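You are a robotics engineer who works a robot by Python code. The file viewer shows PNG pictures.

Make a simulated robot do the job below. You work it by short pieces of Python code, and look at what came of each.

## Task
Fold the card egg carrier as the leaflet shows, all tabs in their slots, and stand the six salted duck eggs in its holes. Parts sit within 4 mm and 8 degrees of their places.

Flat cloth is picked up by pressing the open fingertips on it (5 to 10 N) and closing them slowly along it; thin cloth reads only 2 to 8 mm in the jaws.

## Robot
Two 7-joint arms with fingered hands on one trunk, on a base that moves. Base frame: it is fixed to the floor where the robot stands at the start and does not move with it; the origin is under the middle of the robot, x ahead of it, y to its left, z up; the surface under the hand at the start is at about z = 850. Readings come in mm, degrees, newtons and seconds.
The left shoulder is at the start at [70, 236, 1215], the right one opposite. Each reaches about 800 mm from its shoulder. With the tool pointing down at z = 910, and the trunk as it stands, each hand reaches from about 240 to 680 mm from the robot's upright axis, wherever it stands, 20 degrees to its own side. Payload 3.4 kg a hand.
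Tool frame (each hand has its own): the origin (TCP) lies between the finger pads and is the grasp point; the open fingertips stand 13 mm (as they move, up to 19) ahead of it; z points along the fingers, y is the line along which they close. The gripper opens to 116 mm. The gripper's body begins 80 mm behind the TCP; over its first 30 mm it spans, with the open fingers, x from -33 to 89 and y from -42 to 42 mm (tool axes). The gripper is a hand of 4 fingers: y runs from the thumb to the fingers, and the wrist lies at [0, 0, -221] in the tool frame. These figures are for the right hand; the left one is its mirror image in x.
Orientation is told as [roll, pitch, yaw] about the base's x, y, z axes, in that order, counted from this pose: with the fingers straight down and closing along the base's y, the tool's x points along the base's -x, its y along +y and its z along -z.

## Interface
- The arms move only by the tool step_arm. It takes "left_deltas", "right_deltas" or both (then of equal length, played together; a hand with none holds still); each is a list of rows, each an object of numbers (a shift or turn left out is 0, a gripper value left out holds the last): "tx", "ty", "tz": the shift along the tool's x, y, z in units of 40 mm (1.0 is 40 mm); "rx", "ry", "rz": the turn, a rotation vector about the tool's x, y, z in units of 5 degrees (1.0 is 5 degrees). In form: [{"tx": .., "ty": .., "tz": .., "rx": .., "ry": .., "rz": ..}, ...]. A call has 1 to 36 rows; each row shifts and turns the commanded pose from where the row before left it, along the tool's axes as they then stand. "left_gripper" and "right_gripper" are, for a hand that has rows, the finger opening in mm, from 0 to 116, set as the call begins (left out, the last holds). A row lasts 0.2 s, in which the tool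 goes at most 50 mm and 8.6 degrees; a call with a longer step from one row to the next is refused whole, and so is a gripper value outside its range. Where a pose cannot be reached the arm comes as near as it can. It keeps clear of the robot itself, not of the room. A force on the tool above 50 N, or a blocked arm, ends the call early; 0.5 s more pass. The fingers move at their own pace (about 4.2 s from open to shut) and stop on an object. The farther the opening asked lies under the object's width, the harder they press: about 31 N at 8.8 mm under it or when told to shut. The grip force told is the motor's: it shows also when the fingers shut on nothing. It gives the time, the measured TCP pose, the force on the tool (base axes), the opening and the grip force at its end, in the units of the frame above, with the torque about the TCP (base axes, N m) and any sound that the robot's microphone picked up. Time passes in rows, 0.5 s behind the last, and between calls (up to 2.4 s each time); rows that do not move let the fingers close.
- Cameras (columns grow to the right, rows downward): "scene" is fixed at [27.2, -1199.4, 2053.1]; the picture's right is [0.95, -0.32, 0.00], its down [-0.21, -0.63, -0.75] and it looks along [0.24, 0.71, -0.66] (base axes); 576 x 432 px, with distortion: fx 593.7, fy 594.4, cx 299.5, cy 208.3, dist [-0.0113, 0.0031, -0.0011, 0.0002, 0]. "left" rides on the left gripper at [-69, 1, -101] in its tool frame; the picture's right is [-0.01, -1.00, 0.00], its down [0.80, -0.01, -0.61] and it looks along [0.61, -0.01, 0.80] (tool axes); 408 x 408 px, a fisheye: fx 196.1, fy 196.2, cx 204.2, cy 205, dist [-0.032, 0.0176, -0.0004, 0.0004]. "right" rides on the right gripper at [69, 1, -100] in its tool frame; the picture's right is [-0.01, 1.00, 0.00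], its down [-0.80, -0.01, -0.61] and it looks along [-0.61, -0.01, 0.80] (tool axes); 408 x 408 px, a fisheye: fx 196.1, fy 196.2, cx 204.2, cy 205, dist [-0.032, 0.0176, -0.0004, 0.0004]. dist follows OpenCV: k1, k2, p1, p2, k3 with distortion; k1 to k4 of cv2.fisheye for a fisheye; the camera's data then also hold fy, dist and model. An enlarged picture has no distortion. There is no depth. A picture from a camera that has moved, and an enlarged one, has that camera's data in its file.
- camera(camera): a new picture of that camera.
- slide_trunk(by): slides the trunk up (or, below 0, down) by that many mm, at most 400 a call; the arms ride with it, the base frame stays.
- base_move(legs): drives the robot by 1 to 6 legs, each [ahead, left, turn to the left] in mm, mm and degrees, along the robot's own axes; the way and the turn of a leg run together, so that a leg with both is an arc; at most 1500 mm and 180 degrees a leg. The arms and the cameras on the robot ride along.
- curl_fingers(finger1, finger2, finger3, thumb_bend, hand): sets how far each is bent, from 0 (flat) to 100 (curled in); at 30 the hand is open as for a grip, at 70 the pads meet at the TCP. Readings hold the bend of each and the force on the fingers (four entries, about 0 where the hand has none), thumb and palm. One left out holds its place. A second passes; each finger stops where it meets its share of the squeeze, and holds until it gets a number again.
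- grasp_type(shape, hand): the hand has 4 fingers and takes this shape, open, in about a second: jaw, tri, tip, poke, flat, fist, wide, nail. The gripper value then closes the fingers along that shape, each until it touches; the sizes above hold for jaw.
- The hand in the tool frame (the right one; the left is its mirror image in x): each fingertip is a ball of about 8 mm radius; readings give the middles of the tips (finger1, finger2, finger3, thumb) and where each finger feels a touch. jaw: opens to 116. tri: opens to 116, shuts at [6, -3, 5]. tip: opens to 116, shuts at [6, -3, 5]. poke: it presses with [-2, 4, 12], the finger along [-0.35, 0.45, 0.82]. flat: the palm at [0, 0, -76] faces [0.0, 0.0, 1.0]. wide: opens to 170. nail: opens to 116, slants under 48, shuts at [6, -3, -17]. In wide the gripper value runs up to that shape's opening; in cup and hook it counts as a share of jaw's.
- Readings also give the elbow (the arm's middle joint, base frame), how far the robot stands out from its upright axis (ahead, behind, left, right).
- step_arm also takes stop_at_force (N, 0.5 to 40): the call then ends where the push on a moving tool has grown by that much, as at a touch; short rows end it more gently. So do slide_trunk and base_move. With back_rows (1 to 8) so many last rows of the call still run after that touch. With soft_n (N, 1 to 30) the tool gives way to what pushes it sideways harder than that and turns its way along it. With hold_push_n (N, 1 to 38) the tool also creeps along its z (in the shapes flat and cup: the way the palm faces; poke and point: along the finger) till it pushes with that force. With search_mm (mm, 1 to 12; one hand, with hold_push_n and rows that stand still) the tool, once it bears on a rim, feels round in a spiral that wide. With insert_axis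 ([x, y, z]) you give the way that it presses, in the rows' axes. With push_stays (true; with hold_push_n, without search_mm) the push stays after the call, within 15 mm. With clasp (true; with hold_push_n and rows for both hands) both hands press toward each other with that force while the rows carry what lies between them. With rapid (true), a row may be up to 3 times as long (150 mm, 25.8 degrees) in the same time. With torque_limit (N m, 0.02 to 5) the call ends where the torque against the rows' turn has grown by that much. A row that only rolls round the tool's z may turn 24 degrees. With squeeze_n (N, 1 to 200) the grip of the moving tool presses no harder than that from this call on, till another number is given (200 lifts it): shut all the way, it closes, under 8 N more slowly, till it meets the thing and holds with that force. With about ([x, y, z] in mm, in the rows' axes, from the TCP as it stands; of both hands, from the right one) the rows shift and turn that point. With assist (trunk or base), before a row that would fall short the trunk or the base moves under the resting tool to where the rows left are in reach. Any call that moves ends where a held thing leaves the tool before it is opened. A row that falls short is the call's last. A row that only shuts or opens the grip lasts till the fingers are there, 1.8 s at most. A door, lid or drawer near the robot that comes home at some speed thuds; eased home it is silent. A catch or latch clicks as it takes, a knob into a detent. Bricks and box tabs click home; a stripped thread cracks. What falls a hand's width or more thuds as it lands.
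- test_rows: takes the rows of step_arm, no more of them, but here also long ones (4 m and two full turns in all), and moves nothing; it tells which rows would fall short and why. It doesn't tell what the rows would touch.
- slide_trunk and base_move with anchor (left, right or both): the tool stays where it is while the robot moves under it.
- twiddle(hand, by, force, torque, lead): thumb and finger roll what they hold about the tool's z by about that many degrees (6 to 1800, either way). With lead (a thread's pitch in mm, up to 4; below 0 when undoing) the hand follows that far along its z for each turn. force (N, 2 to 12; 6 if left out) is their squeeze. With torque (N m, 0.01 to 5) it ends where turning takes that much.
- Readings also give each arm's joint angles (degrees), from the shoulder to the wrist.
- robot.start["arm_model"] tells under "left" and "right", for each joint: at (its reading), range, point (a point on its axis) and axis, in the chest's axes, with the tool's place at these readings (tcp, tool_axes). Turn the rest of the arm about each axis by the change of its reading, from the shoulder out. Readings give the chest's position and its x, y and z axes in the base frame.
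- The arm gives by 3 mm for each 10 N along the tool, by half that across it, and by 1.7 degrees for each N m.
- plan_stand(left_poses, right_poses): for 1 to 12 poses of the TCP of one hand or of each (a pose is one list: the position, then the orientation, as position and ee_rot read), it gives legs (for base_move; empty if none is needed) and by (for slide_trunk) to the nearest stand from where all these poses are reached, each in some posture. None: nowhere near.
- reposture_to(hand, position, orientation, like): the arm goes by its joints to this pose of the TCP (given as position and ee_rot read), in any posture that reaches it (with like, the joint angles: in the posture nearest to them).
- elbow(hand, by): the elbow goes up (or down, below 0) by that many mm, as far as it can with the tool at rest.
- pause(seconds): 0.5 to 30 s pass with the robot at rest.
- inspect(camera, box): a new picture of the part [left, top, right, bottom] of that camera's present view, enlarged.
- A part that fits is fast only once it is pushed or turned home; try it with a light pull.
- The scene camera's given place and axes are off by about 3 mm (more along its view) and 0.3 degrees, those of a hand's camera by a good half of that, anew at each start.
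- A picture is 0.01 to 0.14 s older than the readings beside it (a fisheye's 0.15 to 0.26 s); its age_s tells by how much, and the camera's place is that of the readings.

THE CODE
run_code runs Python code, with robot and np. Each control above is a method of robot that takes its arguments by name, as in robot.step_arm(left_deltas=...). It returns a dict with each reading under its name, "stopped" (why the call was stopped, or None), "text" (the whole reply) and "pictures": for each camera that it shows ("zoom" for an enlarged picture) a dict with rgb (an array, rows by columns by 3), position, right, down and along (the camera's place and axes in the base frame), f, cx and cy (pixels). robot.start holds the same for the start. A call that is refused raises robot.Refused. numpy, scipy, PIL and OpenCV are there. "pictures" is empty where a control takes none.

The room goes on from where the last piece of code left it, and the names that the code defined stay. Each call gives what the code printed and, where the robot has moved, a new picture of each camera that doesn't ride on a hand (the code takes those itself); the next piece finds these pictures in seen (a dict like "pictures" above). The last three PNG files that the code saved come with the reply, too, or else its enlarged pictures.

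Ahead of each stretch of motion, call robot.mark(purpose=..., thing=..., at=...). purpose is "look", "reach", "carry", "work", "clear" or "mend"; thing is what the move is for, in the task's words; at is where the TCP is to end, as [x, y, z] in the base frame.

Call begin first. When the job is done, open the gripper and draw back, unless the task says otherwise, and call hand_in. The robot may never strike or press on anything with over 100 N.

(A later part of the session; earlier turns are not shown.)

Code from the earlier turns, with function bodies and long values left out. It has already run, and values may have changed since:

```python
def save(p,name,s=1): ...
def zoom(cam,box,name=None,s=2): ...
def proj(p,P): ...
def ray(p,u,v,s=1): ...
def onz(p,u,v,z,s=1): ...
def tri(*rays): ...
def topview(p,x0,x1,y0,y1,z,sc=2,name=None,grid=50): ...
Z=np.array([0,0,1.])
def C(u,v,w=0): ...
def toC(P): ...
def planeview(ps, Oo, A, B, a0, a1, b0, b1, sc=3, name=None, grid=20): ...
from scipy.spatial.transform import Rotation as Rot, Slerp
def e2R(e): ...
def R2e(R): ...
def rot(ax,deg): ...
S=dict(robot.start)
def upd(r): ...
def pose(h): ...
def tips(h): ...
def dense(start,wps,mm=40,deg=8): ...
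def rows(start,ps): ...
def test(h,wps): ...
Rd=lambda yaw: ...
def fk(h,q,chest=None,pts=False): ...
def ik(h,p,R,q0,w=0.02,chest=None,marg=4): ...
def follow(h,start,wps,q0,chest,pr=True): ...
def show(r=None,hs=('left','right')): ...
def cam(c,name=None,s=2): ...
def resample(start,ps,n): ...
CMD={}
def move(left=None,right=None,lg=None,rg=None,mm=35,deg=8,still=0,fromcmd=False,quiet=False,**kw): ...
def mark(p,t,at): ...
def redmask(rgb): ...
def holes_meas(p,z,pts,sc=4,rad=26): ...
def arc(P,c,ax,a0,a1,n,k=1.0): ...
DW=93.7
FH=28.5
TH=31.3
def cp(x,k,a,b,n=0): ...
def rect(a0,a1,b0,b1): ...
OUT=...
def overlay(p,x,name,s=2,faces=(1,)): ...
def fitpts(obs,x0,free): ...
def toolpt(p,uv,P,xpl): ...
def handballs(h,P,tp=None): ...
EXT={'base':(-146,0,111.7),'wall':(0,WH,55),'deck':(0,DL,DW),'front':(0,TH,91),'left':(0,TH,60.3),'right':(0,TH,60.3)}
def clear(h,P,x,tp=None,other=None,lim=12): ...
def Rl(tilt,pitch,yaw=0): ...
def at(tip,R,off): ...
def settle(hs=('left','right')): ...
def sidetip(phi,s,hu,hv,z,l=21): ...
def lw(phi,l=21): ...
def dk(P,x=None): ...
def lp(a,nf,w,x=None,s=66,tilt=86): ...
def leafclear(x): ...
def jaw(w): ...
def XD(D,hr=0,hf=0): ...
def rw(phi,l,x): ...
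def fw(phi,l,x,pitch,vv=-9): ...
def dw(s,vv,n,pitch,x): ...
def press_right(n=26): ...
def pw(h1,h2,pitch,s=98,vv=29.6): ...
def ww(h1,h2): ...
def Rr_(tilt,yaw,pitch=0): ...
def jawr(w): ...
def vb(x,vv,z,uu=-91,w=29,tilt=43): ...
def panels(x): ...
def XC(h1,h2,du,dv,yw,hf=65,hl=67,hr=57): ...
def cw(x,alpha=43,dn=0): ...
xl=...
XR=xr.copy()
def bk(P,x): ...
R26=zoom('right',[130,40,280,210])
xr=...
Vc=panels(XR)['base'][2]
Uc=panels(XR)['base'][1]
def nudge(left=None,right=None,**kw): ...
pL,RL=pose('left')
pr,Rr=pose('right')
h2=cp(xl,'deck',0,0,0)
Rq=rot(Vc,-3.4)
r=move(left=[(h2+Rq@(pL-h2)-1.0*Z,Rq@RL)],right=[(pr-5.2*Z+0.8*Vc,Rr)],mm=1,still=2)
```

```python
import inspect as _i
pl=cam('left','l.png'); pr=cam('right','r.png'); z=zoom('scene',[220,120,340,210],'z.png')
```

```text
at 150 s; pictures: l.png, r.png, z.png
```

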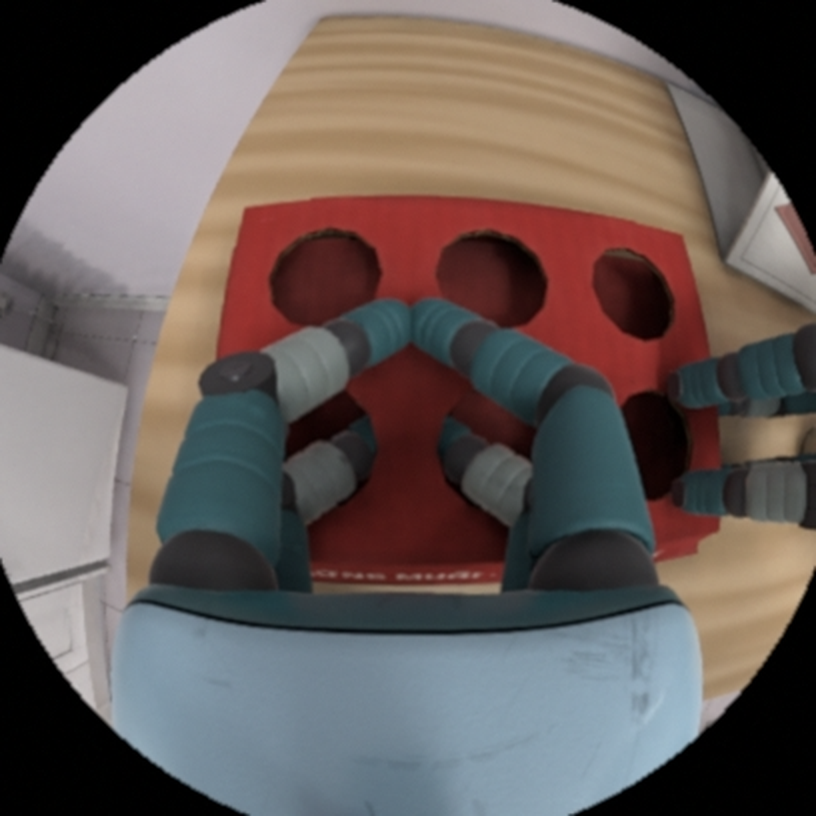

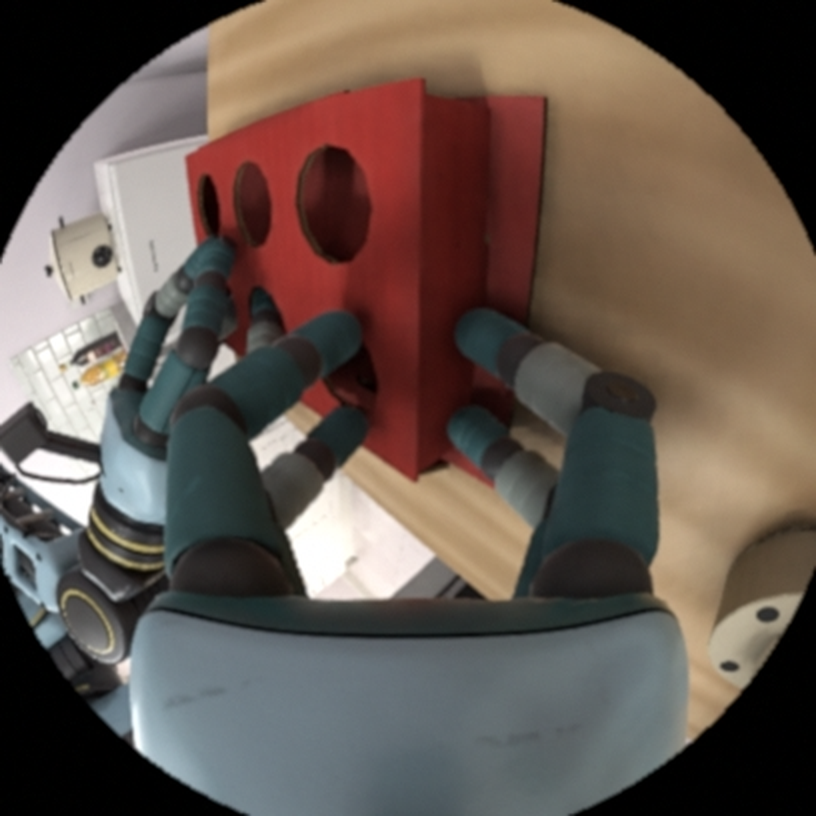

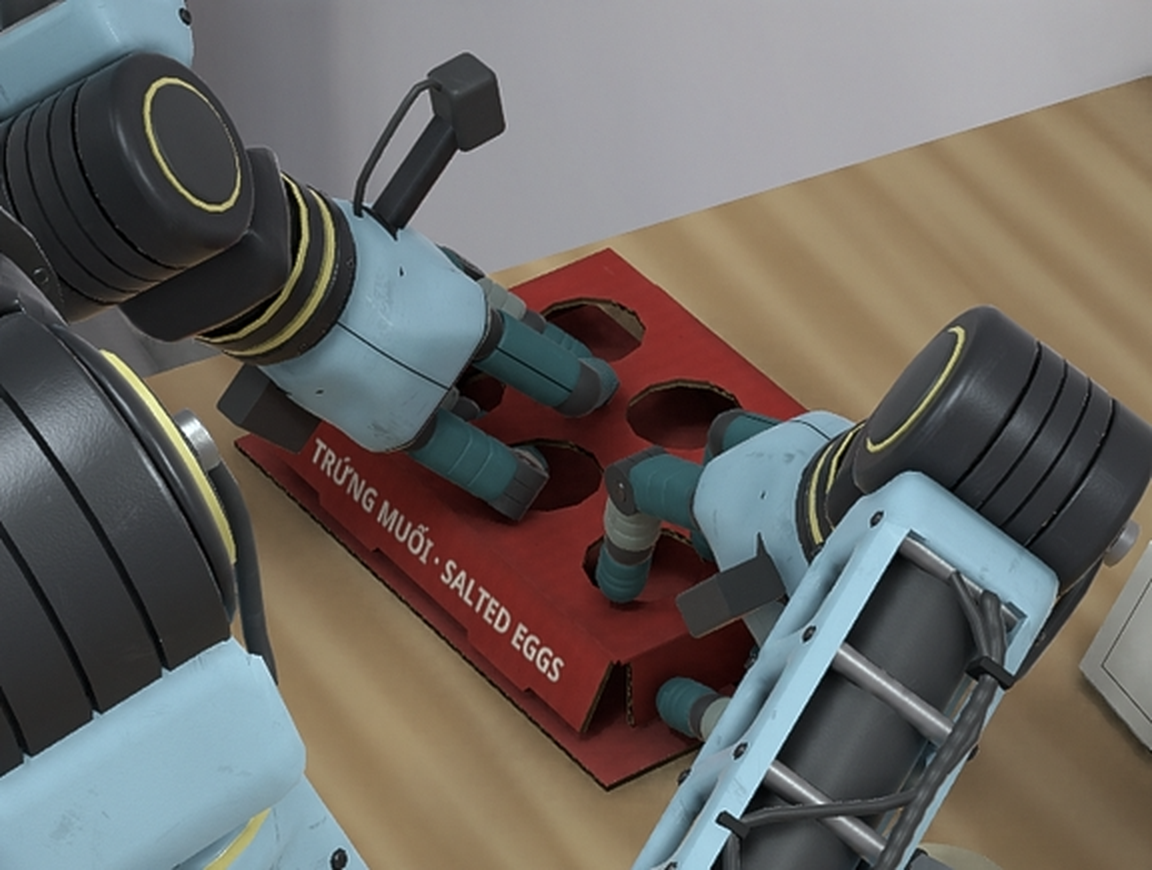

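```python
settle()
show()
print(XR,xr,xl)
print('L',bk(tips('left'),xl).round(1)); print('R',bk(tips('right'),XR).round(1))
print({k:S[k] for k in S if 'bend' in k or 'touch' in k or 'joint' in k or 'elbow' in k})
print(toC(CMD['left'][0]),toC(CMD['right'][0]))
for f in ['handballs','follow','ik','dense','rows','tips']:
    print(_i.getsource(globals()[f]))
print(OUT, EXT)
```

```text
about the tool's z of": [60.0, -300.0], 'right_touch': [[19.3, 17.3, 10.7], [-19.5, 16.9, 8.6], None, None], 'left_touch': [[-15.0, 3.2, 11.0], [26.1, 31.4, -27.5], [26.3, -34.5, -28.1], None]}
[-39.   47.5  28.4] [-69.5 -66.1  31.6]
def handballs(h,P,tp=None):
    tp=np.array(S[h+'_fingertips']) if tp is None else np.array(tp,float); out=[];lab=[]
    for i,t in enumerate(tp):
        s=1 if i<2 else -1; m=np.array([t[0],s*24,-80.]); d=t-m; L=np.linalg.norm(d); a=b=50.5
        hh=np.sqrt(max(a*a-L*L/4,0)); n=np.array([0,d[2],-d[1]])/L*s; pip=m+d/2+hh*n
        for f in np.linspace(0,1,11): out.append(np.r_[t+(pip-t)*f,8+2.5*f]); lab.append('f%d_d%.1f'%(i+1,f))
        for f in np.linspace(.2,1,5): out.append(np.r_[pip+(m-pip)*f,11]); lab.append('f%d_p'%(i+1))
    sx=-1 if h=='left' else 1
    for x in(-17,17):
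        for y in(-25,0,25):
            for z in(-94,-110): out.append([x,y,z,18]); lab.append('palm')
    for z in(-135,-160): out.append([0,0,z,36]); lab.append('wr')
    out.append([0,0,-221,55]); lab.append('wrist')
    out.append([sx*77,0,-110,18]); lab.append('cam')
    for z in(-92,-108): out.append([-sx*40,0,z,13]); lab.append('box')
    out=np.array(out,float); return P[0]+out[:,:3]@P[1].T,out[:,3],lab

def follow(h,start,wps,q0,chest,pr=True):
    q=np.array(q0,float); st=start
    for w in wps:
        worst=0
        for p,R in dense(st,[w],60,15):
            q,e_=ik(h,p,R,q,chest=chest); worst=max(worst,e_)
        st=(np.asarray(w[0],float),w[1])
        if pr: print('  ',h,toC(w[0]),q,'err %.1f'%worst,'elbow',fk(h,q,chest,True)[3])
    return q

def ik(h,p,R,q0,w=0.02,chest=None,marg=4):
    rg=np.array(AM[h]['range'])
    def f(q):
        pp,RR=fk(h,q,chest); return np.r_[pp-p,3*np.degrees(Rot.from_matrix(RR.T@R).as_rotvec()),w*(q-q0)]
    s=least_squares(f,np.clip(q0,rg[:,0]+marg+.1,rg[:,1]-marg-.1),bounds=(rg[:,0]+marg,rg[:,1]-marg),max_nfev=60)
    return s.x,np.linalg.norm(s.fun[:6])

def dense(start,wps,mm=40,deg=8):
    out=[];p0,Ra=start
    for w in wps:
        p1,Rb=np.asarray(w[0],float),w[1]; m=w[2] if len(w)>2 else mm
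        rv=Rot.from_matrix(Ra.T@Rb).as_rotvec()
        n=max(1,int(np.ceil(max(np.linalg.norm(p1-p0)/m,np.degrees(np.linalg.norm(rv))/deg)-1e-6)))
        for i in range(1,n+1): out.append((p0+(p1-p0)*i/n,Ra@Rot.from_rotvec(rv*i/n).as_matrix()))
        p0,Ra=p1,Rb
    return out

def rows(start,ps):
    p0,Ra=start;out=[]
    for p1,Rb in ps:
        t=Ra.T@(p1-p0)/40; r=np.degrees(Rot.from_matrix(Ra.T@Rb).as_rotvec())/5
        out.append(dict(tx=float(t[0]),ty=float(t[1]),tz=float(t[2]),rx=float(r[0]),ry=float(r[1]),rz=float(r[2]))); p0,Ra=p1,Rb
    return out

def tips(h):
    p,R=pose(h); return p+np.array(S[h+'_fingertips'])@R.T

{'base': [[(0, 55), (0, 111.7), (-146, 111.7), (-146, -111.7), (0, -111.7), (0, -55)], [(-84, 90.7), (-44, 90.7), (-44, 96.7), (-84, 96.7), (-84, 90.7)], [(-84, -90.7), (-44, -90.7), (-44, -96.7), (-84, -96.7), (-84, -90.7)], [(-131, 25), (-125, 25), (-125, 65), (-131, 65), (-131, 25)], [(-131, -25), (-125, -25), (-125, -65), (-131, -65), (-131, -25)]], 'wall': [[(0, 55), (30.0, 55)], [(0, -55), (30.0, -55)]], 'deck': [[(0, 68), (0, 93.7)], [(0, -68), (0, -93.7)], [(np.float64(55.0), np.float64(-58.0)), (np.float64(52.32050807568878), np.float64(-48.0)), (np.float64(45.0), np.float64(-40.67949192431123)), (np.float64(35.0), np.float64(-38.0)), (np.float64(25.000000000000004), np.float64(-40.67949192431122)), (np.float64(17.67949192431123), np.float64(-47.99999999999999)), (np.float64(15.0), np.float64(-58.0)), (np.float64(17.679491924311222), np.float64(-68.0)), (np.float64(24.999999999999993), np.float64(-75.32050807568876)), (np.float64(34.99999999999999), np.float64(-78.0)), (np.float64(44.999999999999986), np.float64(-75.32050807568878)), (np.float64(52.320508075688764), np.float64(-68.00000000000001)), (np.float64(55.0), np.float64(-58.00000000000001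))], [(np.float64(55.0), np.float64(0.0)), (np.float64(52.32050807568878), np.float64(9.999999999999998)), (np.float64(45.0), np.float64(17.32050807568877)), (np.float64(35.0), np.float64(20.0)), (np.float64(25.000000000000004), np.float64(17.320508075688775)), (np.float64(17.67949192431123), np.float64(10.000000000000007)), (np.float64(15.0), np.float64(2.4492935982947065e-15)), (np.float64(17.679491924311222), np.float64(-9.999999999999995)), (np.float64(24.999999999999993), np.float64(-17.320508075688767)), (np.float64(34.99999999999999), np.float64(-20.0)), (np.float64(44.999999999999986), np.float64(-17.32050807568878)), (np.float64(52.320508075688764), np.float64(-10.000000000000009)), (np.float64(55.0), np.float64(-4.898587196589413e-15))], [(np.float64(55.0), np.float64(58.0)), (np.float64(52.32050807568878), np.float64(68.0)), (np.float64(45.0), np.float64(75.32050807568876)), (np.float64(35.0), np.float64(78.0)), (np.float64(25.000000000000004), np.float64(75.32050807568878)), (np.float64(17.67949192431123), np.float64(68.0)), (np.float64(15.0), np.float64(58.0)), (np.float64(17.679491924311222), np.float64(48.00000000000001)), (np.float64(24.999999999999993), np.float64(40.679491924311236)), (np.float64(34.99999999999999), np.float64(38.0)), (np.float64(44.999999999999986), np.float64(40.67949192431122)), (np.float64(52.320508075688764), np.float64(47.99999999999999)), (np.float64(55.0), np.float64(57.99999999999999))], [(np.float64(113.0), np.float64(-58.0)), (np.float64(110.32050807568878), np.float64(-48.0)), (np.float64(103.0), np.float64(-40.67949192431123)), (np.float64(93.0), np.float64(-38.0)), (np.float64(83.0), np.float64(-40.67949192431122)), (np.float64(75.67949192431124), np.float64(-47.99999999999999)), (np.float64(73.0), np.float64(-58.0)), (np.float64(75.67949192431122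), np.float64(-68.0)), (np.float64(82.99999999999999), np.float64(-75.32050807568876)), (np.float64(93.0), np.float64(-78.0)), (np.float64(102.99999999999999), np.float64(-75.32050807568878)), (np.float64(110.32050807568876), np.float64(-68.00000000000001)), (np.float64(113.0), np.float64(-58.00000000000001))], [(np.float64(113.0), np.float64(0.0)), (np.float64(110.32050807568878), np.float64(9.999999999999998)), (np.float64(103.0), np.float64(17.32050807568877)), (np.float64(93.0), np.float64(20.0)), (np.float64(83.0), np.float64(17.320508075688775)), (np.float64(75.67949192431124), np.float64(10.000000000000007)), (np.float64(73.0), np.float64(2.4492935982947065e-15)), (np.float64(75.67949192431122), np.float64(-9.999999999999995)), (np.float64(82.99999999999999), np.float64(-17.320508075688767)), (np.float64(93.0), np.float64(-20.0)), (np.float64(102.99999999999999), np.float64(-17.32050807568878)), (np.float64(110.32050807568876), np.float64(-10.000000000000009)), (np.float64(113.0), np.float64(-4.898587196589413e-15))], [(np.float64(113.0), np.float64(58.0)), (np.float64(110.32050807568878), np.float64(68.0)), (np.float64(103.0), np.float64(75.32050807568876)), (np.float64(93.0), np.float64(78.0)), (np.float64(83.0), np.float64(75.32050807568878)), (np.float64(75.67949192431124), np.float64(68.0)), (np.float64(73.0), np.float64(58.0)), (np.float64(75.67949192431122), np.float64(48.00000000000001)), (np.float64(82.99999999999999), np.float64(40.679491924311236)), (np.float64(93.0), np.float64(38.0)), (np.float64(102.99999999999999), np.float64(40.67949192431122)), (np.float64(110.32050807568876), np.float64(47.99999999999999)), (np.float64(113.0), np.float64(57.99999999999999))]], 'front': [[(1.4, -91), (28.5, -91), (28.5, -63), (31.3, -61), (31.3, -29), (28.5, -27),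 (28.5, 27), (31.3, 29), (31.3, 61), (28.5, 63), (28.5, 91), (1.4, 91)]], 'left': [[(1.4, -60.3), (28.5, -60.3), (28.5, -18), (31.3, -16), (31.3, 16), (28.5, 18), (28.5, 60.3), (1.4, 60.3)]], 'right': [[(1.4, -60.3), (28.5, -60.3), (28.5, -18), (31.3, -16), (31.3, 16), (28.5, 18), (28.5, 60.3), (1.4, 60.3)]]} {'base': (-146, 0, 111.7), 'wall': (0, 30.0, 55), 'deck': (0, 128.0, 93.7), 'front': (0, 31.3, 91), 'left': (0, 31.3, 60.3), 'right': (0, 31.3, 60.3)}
at 150 s; pictures: none, as the robot has not moved
```

```python
show()
print(XR,xr,xl)
print('L',bk(tips('left'),xl).round(1)); print('R',bk(tips('right'),XR).round(1))
print({k:S[k] for k in S if 'bend' in k or 'joint' in k or 'elbow' in k or 'chest' in k})
xl2=xl.copy(); xl2[4]=89.6; xl2[7]=90
pl=cam('left'); overlay(pl,xl2,'ol.png')
XR2=np.array(XR,float); XR2[4]=89.6; XR2[7]=90
pr=cam('right'); overlay(pr,XR2,'or.png')
```

```text
left C [-38.7  48.5  29.6] rot [-0.22, -44.72, 18.14] F(uvz) [1.3 2.  8.1] M [0.07, -0.02, 0.02] w 0.0 gf 5.9 ff [8.9, 1.6, 1.2, 0.1, 0.1, 0.0]
right C [-69.8 -69.   30.3] rot [-43.36, 0.13, -162.27] F(uvz) [-0.6 -1.3  0.7] M [0.01, -0.01, 0.01] w 29.0 gf 0.1 ff [0.7, 1.2, 0.0, 0.0, 0.1, 0.0]
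[30.5 10.5 -6.  90.4 86.1 65.  67.  56.2  0.   0. ] [28.9 12.  -5.8 88.9 87.9 65.  67.  76.9 -2.1  0. ] [34.8 11.2 -5.8 90.4 86.1 65.  67.  56.2  0.   0. ]
L [[-59.9  34.4  39.9]
 [-90.5  33.6  16.1]
 [-90.6  22.8  16.6]
 [-60.1  20.8  39.9]]
R [[ -72.8 -102.2   13.5]
 [-110.6 -101.8   13. ]
 [-111.1  -70.4   43.7]
 [ -72.   -70.    42.7]]
{'left_bend': [72.0, 73.0, 72.0, 69.0], 'left_joint angles': [94.5, 30.8, -133.1, 130.3, -159.1, 79.1, 36.1], 'left_elbow': [268.5, 483.6, 1214.2], 'right_bend': [61.0, 61.0, 60.0, 60.0], 'right_joint angles': [14.0, 10.9, -23.2, 103.3, 55.3, -90.3, 121.4], 'right_elbow': [278.9, -172.9, 958.9], 'chest position': [56.9, 56.7, 1215.3], 'chest axes': [[0.9672, 0.2539, -0.0014], [-0.2539, 0.9672, 0.0], [0.0014, 0.0004, 1.0]], "left joints allow a turn about the tool's z of": [220.0, -140.0], "right joints allow a turn about the tool's z of": [60.0, -300.0]}
at 150 s; pictures: ol.png, or.png
```

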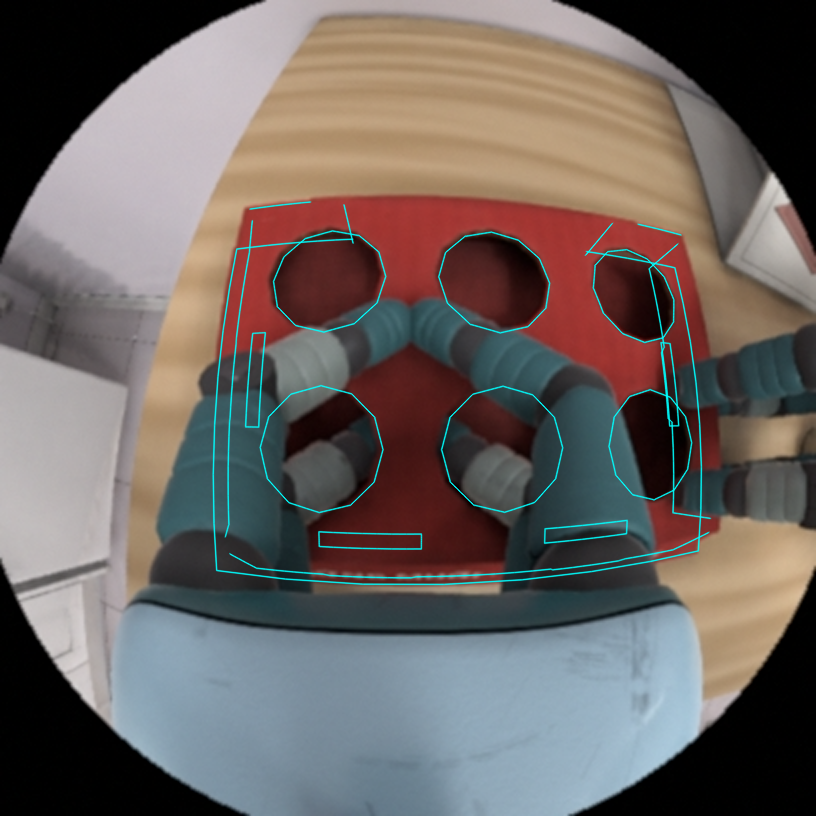

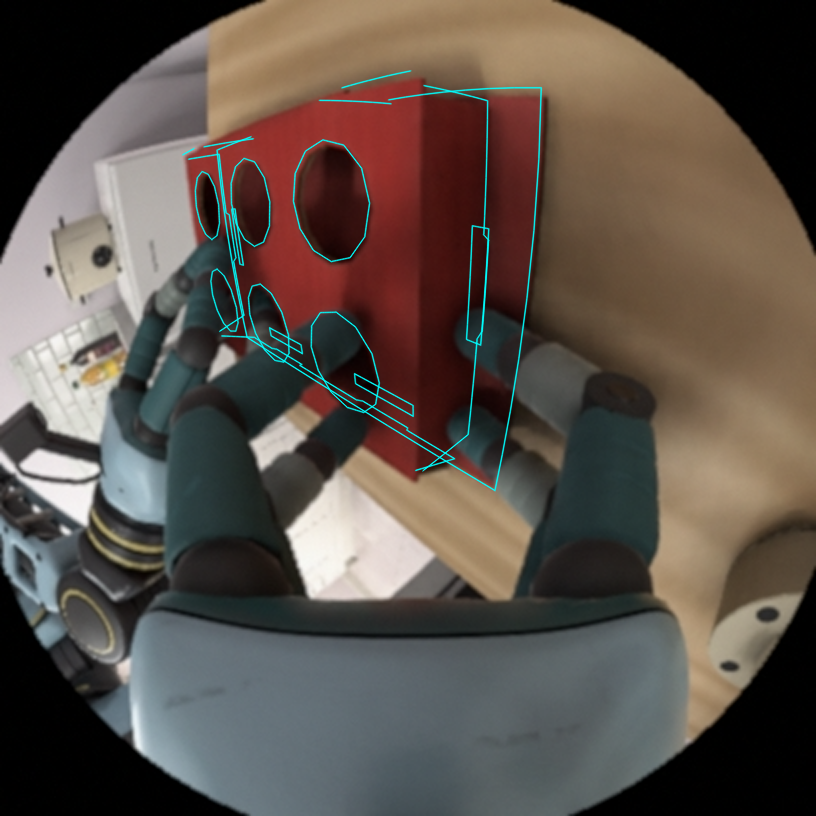

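```python
z0=zoom('right',[90,30,280,220],'z0.png')
p,R=pose('left')
mark('clear','egg carrier deck',p+4*Z)
nudge(left=(0,0,4),mm=2,still=2)
z1=zoom('right',[90,30,280,220],'z1.png')
show()
print('L',bk(tips('left'),xl).round(1)); print('R',bk(tips('right'),XR).round(1))
```

```text
stopped: None t 151.0
{'left_mean force': [-0.46, 1.1, -0.04], 'left_touch': [None, [26.5, 31.2, -27.1], [27.5, -34.3, -27.9], None], 'right_mean force': [0.3, -1.11, 0.77], 'right_touch': [[18.9, 16.6, 9.7], [-18.6, 16.3, 10.6], None, None], "left joints allow a turn about the tool's z of": [220.0, -150.0]}
left C [-38.2  48.8  33.3] rot [-0.2, -44.7, 17.9] F(uvz) [ 0.5  0.6 -0.3] M [0.04, 0.04, -0.03] w 0.0 gf 0.2 ff [0.0, 1.1, 0.4, 0.1, 0.0, 0.1]
right C [-70.  -67.9  29.8] rot [-43.3, 0.1, -162.3] F(uvz) [-0.2 -0.5  0.9] M [-0.03, -0.02, 0.01] w 29.2 gf 0.1 ff [0.4, 0.4, 0.1, 0.0, 0.1, 0.0]
left C [-38.9  48.8  31. ] rot [-0.16, -44.46, 18.04] F(uvz) [ 0.5  0.6 -0.3] M [0.04, 0.04, -0.03] w 0.0 gf 0.2 ff [0.0, 1.1, 0.4, 0.1, 0.0, 0.1]
right C [-69.8 -67.1  30.5] rot [-43.29, 0.04, -162.2] F(uvz) [-0.2 -0.5  0.9] M [-0.03, -0.02, 0.01] w 29.2 gf 0.1 ff [0.4, 0.4, 0.1, 0.0, 0.1, 0.0]
L [[-60.1  34.6  41.2]
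 [-90.8  33.9  17.6]
 [-90.9  23.1  18.1]
 [-60.3  21.   41.3]]
R [[ -72.1 -100.9   11.1]
 [-110.2 -101.5   11.4]
 [-111.3  -68.5   43.9]
 [ -72.2  -68.1   42.9]]
at 151 s; pictures: scene, z0.png, z1.png
```

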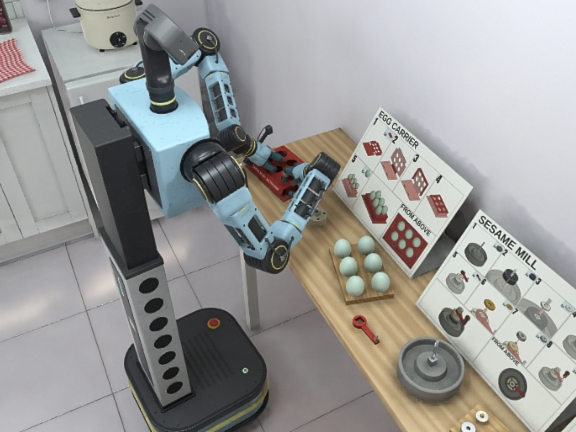

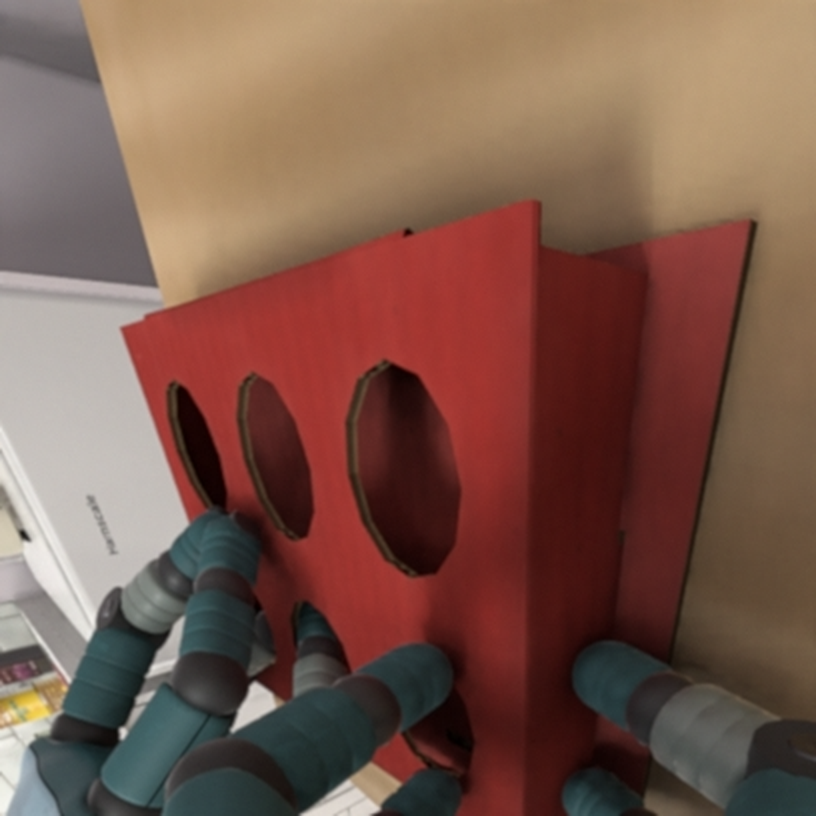

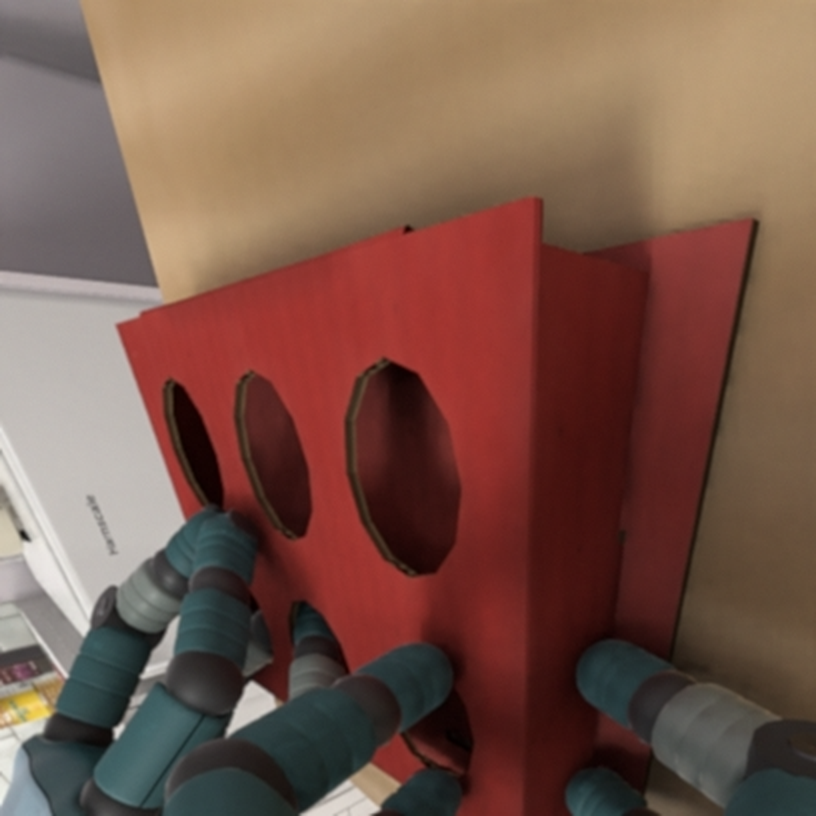

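```python
def vbl(x,vv,z,uu=-88,w=42,tilt=36): return at(cp(x,'base',uu,vv,z),Rl(tilt,0,x[2]),[0,w/2+8,5.5])
p,R=pose('left')
w1=(p+2*Uc+2*Z,R); w2=(p+2*Uc+8*Z,R); w3=(w2[0]-R[:,2]*30+6*Z,R)
pre=vbl(xl2,124,22); 
Rm=R@Rot.from_rotvec(0.6*Rot.from_matrix(R.T@pre[1]).as_rotvec()).as_matrix()
w4=(cp(xl2,'base',-92,85,88),Rm); w5=vbl(xl2,126,45); w6=vbl(xl2,121,14)
test('left',[w1,w2,w3,w4,w5,w6])
ob=handballs('right',pose('right'))
for P in dense((p,R),[w1,w2,w3,w4,w5,w6],12,8):
    print(bk(P[0],xl2).round(0), bk(P[0]+jaw(42)@P[1].T,xl2)[:,2].round(0), clear('left',P,xl2,jaw(42),ob,15))
```

```text
left every row is in reach
left fingertips at the last pose, as now bent (base frame): [[427.0, 353.0, 883.0], [390.0, 342.0, 885.0], [393.0, 334.0, 893.0], [430.0, 343.0, 890.0]]
[-75.  30.  33.] [42. 16. 16. 43.] base:f2_d0.0 6.4 deck:f3_d0.4 -9.1 front:f3_d0.9 9.6 left:f2_d0.8 7.7 table:f2_d0.0 9.4
[-75.  30.  39.] [48. 22. 22. 49.] base:f2_d0.0 12.4 deck:f2_d0.3 -8.8 front:f3_d0.8 14.1 left:f2_d0.7 11.6
[-82.  30.  49.] [58. 31. 31. 58.] deck:f2_d0.0 -8.4
[-89.  30.  58.] [67. 40. 40. 67.] deck:f2_d0.0 0.7
[-96.  30.  67.] [76. 49. 49. 76.] deck:f2_d0.0 9.8
[-95.  41.  71.] [76. 52. 57. 81.] deck:f2_d0.0 12.9
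[-94.  52.  75.] [77. 55. 64. 85.] 
[-94.  63.  80.] [77. 59. 72. 90.] 
[-93.  74.  84.] [77. 62. 80. 95.] 
[-92.  85.  88.] [78. 66. 88. 99.] 
[-91.  92.  81.] [66. 59. 85. 92.] 
[-89.  99.  74.] [55. 52. 82. 86.] 
[-88. 106.  66.] [45. 45. 79. 79.] 
[-88. 104.  56.] [34. 34. 68. 68.] 
[-88. 102.  46.] [24. 24. 58. 58.] left:f1_d0.0 14.6
[-88. 101.  35.] [14. 14. 48. 48.] base:f1_d0.0 6.9 deck:f4_d0.0 8.3 left:f1_d0.0 9.1 table:f1_d0.0 7.2
at 151 s; pictures: scene
```

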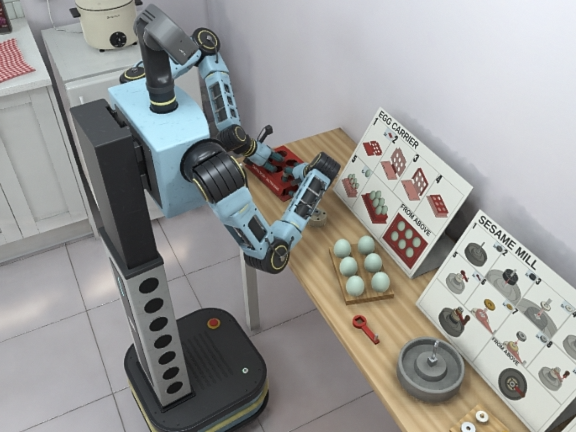

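```python
mark('clear','egg carrier deck',w1[0])
r=move(left=[(w1[0],w1[1],1.5)],lg=42,still=6); settle()
print('L',bk(tips('left'),xl2).round(1)); show()
pl=cam('left'); overlay(pl,xl2,'ol.png')
```

```text
stopped: None t 153.1
{'left_mean force': [-0.32, 1.7, 2.65], 'left_touch': [None, [22.4, 47.7, -16.7], [24.5, -49.8, -19.6], None], 'right_mean force': [0.06, -1.03, 0.1], 'right_touch': [None, [-19.2, 17.5, 10.4], None, None], "left joints allow a turn about the tool's z of": [220.0, -150.0]}
left C [-35.9  47.   35. ] rot [-0.6, -44.6, 18.1] F(uvz) [-0.3  1.1  2. ] M [-0.11, 0.04, -0.06] w 42.3 gf 0.1 ff [0.0, 0.8, 2.6, 0.0, 0.0, 0.1]
right C [-70.3 -68.   29.6] rot [-43.3, 0.1, -162.3] F(uvz) [-0.4 -1.   0.3] M [-0.02, 0.0, 0.0] w 29.1 gf 0.0 ff [0.0, 1.1, 0.0, 0.1, 0.0, 0.0]
L [[-57.1  58.3  43.3]
 [-84.7  59.2  16.4]
 [-84.5  -0.6  16.3]
 [-57.9   0.8  43.3]]
left C [-36.4  48.   33.1] rot [-0.51, -44.29, 18.32] F(uvz) [-0.3  1.1  2. ] M [-0.11, 0.04, -0.06] w 42.3 gf 0.1 ff [0.0, 0.8, 2.6, 0.0, 0.0, 0.1]
right C [-70.  -67.2  30.3] rot [-43.29, 0.03, -162.2] F(uvz) [-0.4 -1.   0.3] M [-0.02, 0.0, 0.0] w 29.1 gf 0.0 ff [0.0, 1.1, 0.0, 0.1, 0.0, 0.0]
at 153 s; pictures: scene, ol.png
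```

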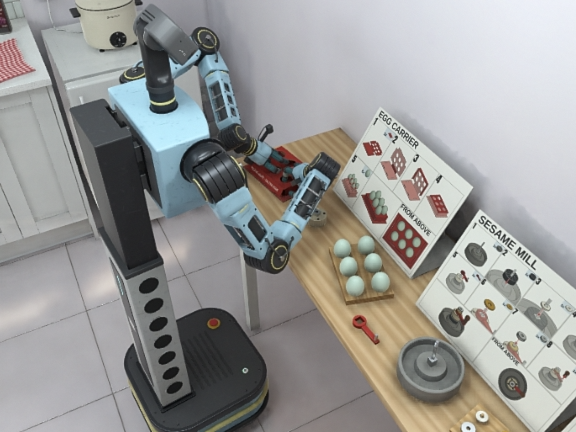

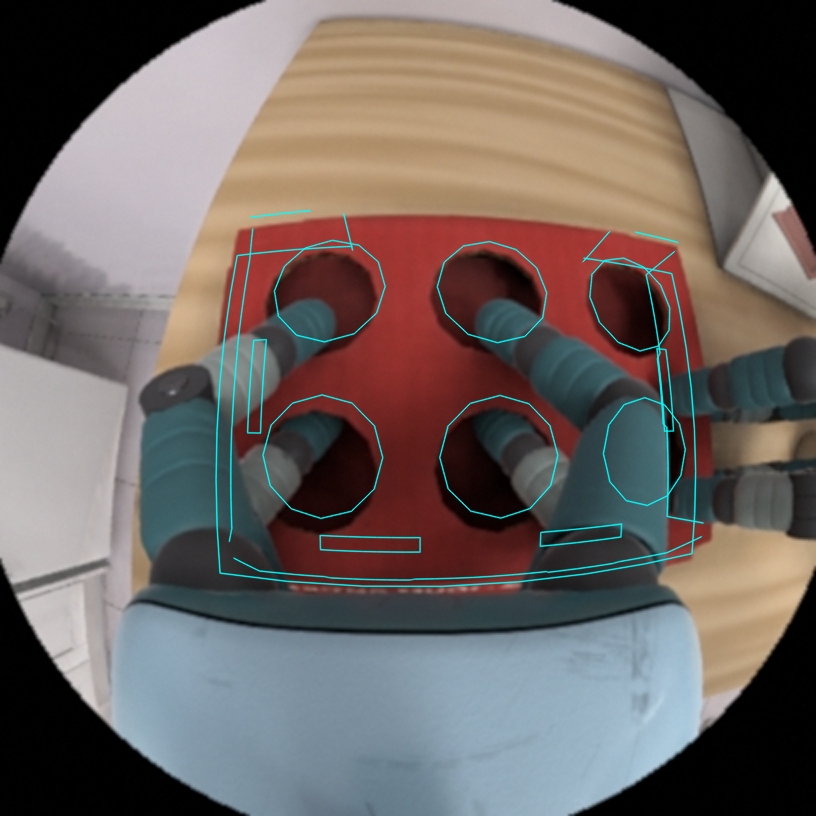

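```python
obs=[(pl,(238,230),('deck',0,93.7,-1.4)),(pl,(678,247),('deck',0,-93.7,-1.4)),(pl,(325,253),('deck',15,58,-1.4)),(pl,(487,254),('deck',15,0,-1.4)),(pl,(499,532),('deck',113,0,-1.4)),(pl,(317,532),('deck',113,58,-1.4))]
xl3=fitpts(obs,xl2,[0,1,2]); xl4=fitpts(obs,xl2,[0,1,2,8])
overlay(pl,xl4,'ol.png')
z1=zoom('right',[90,30,280,220],'z1.png')
print('L',bk(tips('left'),xl4).round(1))
```

```text
fit [30.1 14.  -5.  90.4 89.6 65.  67.  90.   0.   0. ] res [1.6 1.1 0.1 1.2 0.4 1. ]
fit [30.  14.  -5.  90.4 89.6 65.  67.  90.   0.8  0. ] res [1.3 0.5 0.3 1.3 0.5 1.2]
L [[-51.3  56.7  42.5]
 [-78.9  57.9  15.6]
 [-79.5  -1.9  15.5]
 [-52.8  -0.8  42.5]]
at 153 s; pictures: ol.png, z1.png
```

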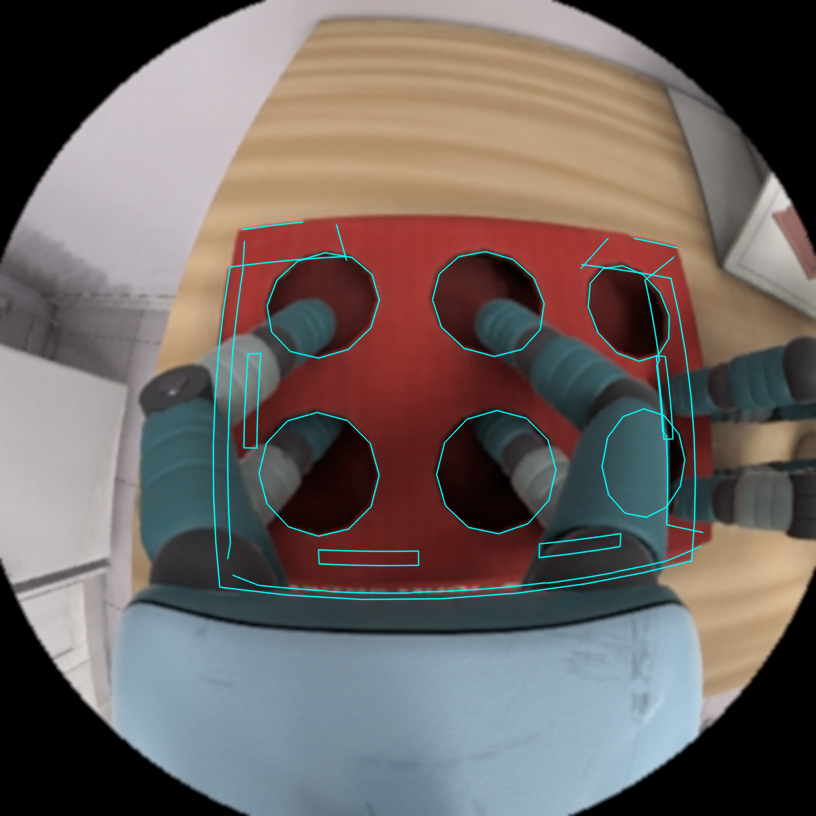

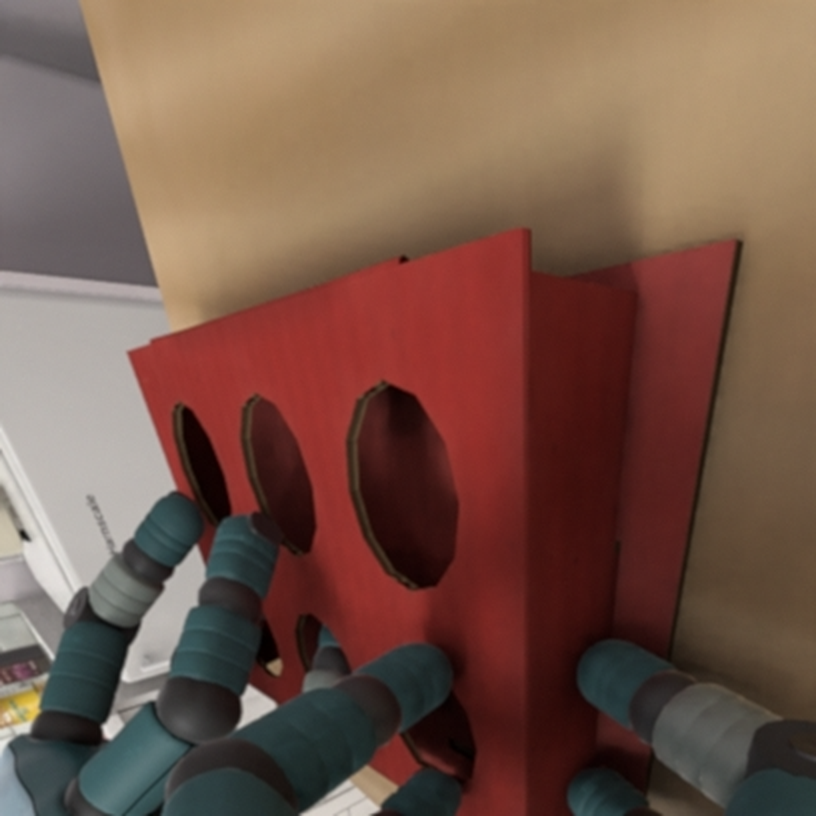

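```python
XL=xl3.copy()
p,R=pose('left')
w2=(p-11*Uc+15*Z,R,8); w3=(p-20*Uc+38*Z,R,15)
pre=vbl(XL,124,22)
Rm=R@Rot.from_rotvec(0.6*Rot.from_matrix(R.T@pre[1]).as_rotvec()).as_matrix()
w4=(cp(XL,'base',-90,80,84),Rm); w5=vbl(XL,126,45,uu=-86); w6=vbl(XL,122,17,uu=-86)
mark('reach','left flap',w6[0])
r=move(left=[w2,w3,w4,w5,w6+(14,)]); settle()
print('L',bk(tips('left'),XL).round(1)); show()
pl=cam('left'); overlay(pl,XL,'ol.png'); zl=zoom('left',[120,30,310,220],'zl.png'); z1=zoom('right',[90,30,280,220],'z1.png')
```

```text
stopped: None t 157.8
{'right_touch': [None, None, [-19.2, -17.3, 9.5], None], "left joints allow a turn about the tool's z of": [110.0, -240.0]}
left C [-43.3 123.5  40.4] rot [-35.9, -0.4, 19.0] F(uvz) [ 0.4 -0.3  0.2] M [0.03, -0.01, 0.0] w 41.3 gf 0.1 ff [0.1, 0.0, 0.0, 0.1, 0.0, 0.0]
right C [-69.2 -67.7  30.8] rot [-43.3, 0.0, -162.3] F(uvz) [0.2 0.  1.1] M [0.03, 0.02, -0.01] w 28.6 gf 0.1 ff [0.1, 0.0, 0.6, 0.0, 0.1, 0.1]
L [[ -64.9  123.1   20. ]
 [-103.5  123.6   19.8]
 [-103.5   75.4   54.6]
 [ -65.7   76.7   53.9]]
left C [-44.8 123.6  40.5] rot [-36.05, -0.22, 18.85] F(uvz) [ 0.4 -0.3  0.2] M [0.03, -0.01, 0.0] w 41.3 gf 0.1 ff [0.1, 0.0, 0.0, 0.1, 0.0, 0.0]
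right C [-68.4 -67.2  30.2] rot [-43.39, 0.07, -162.24] F(uvz) [0.2 0.  1.1] M [0.03, 0.02, -0.01] w 28.6 gf 0.1 ff [0.1, 0.0, 0.6, 0.0, 0.1, 0.1]
at 158 s; pictures: scene, ol.png, zl.png, z1.png
```

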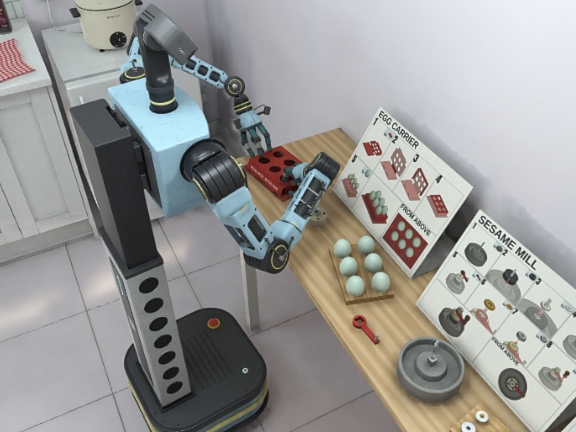

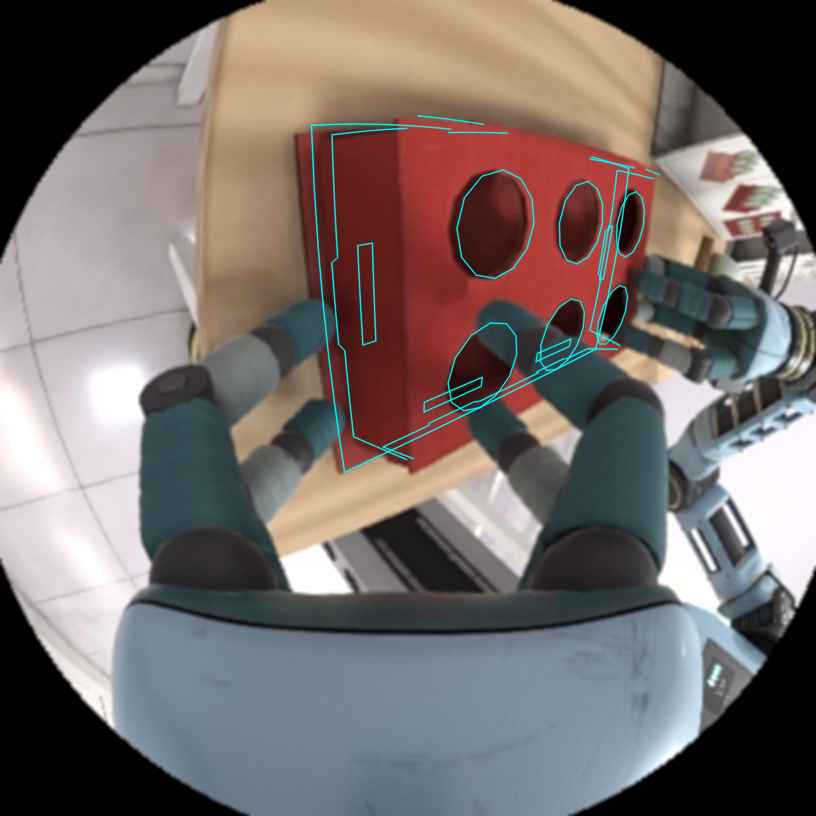

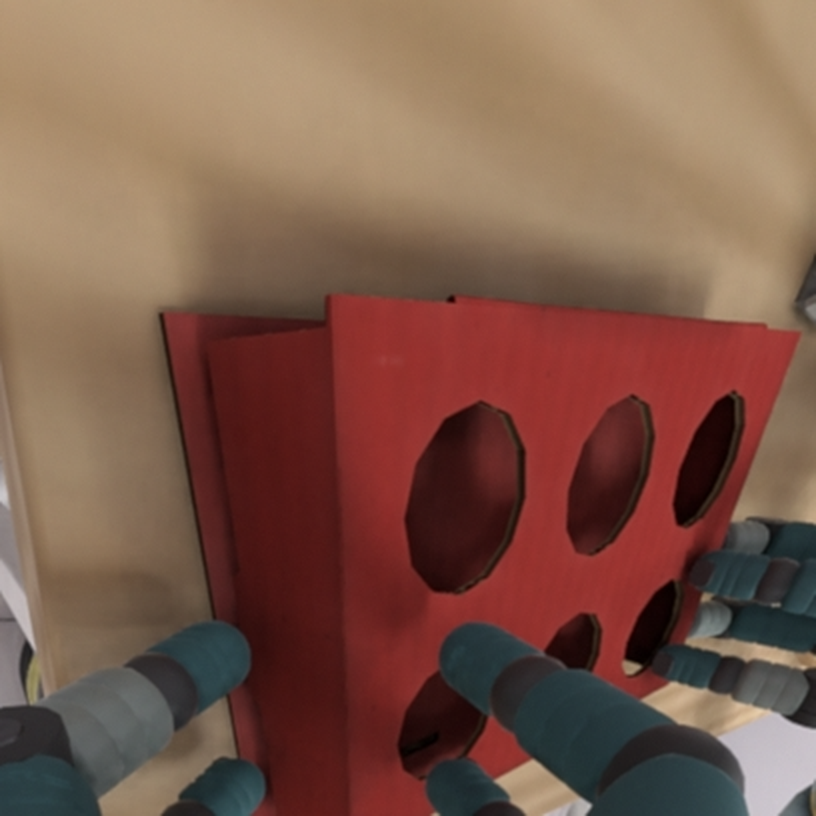

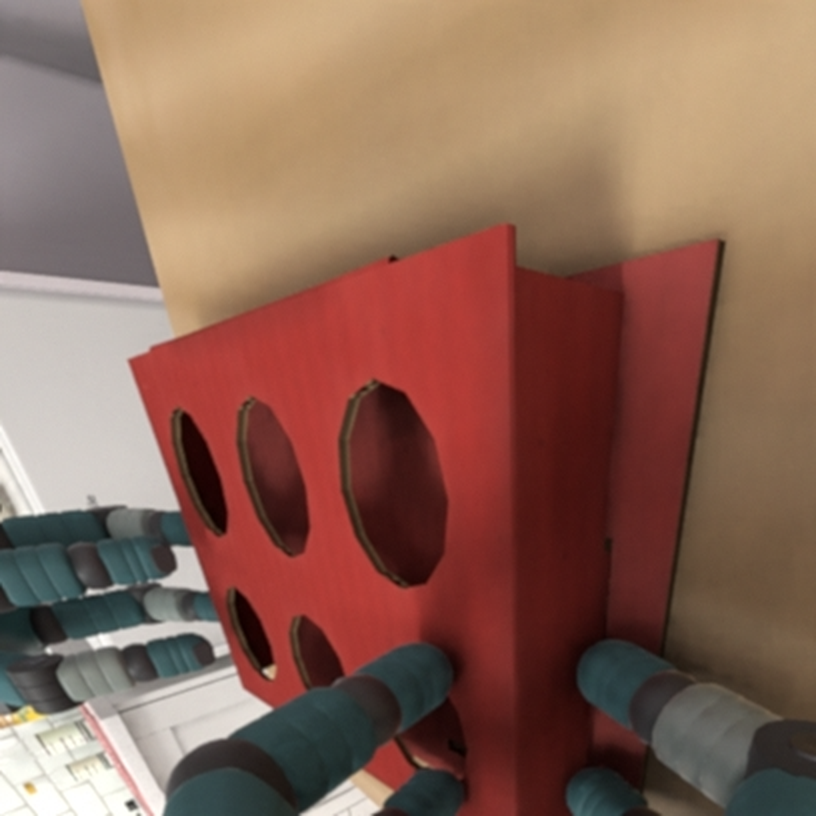

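```python
za=zoom('left',[140,100,210,170],'za.png'); zb=zoom('right',[205,110,275,180],'zb.png'); zc=zoom('scene',[240,150,315,206],'zc.png')
obs=[(zl,(163,313),('base',0,111.7,1.4)),(zl,(331,294),('deck',0,93.7,-1.4)),(zl,(800,331),('deck',0,-93.7,-1.4)),(zl,(209,341),('left',28.5,-60.3,-1.4)),(pl,(338,474),('base',-146,111.7,1.4)),(pl,(413,475),('deck',128,93.7,-1.4))]
XL=fitpts(obs,XL,[0,1,2,3,4,6,8])
pr=cam('right')
obs=[(z1,(719,240),('base',0,-111.7,1.4)),(z1,(510,224),('deck',0,-93.7,-1.4)),(z1,(129,358),('deck',0,93.7,-1.4)),(z1,(622,292),('right',28.5,-60.3,-1.4)),(z1,(243,689),('deck',128,93.7,-1.4))]
XR3=fitpts(obs,XR2,[0,1,2,3,4,7,8])
print('L',bk(tips('left'),XL).round(1));print('R',bk(tips('right'),XR3).round(1), dk(tips('right'),XR3).round(1))
```

```text
fit [30.2 18.4 -4.1 88.6 89.1 65.  72.2 90.  -1.8  0. ] res [0.5 0.3 0.6 0.1 0.6 0. ]
fit [24.6 17.  -4.  88.  89.7 65.  67.  92.4 -2.6  0. ] res [0.5 0.7 0.3 0.2 0.2]
L [[ -62.6  119.7   21.8]
 [-101.1  120.8   21.6]
 [-102.    72.6   56.3]
 [ -64.1   73.3   55.7]]
R [[ -67.8 -104.4   13.4]
 [-105.9 -103.7   13.6]
 [-105.1  -69.9   44. ]
 [ -66.8  -71.7   45.1]] [[  68.1 -104.4   19.3]
 [ 106.2 -103.7   20.5]
 [ 106.6  -69.9   -9.9]
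 [  68.4  -71.7  -12.5]]
at 158 s; pictures: za.png, zb.png, zc.png
```

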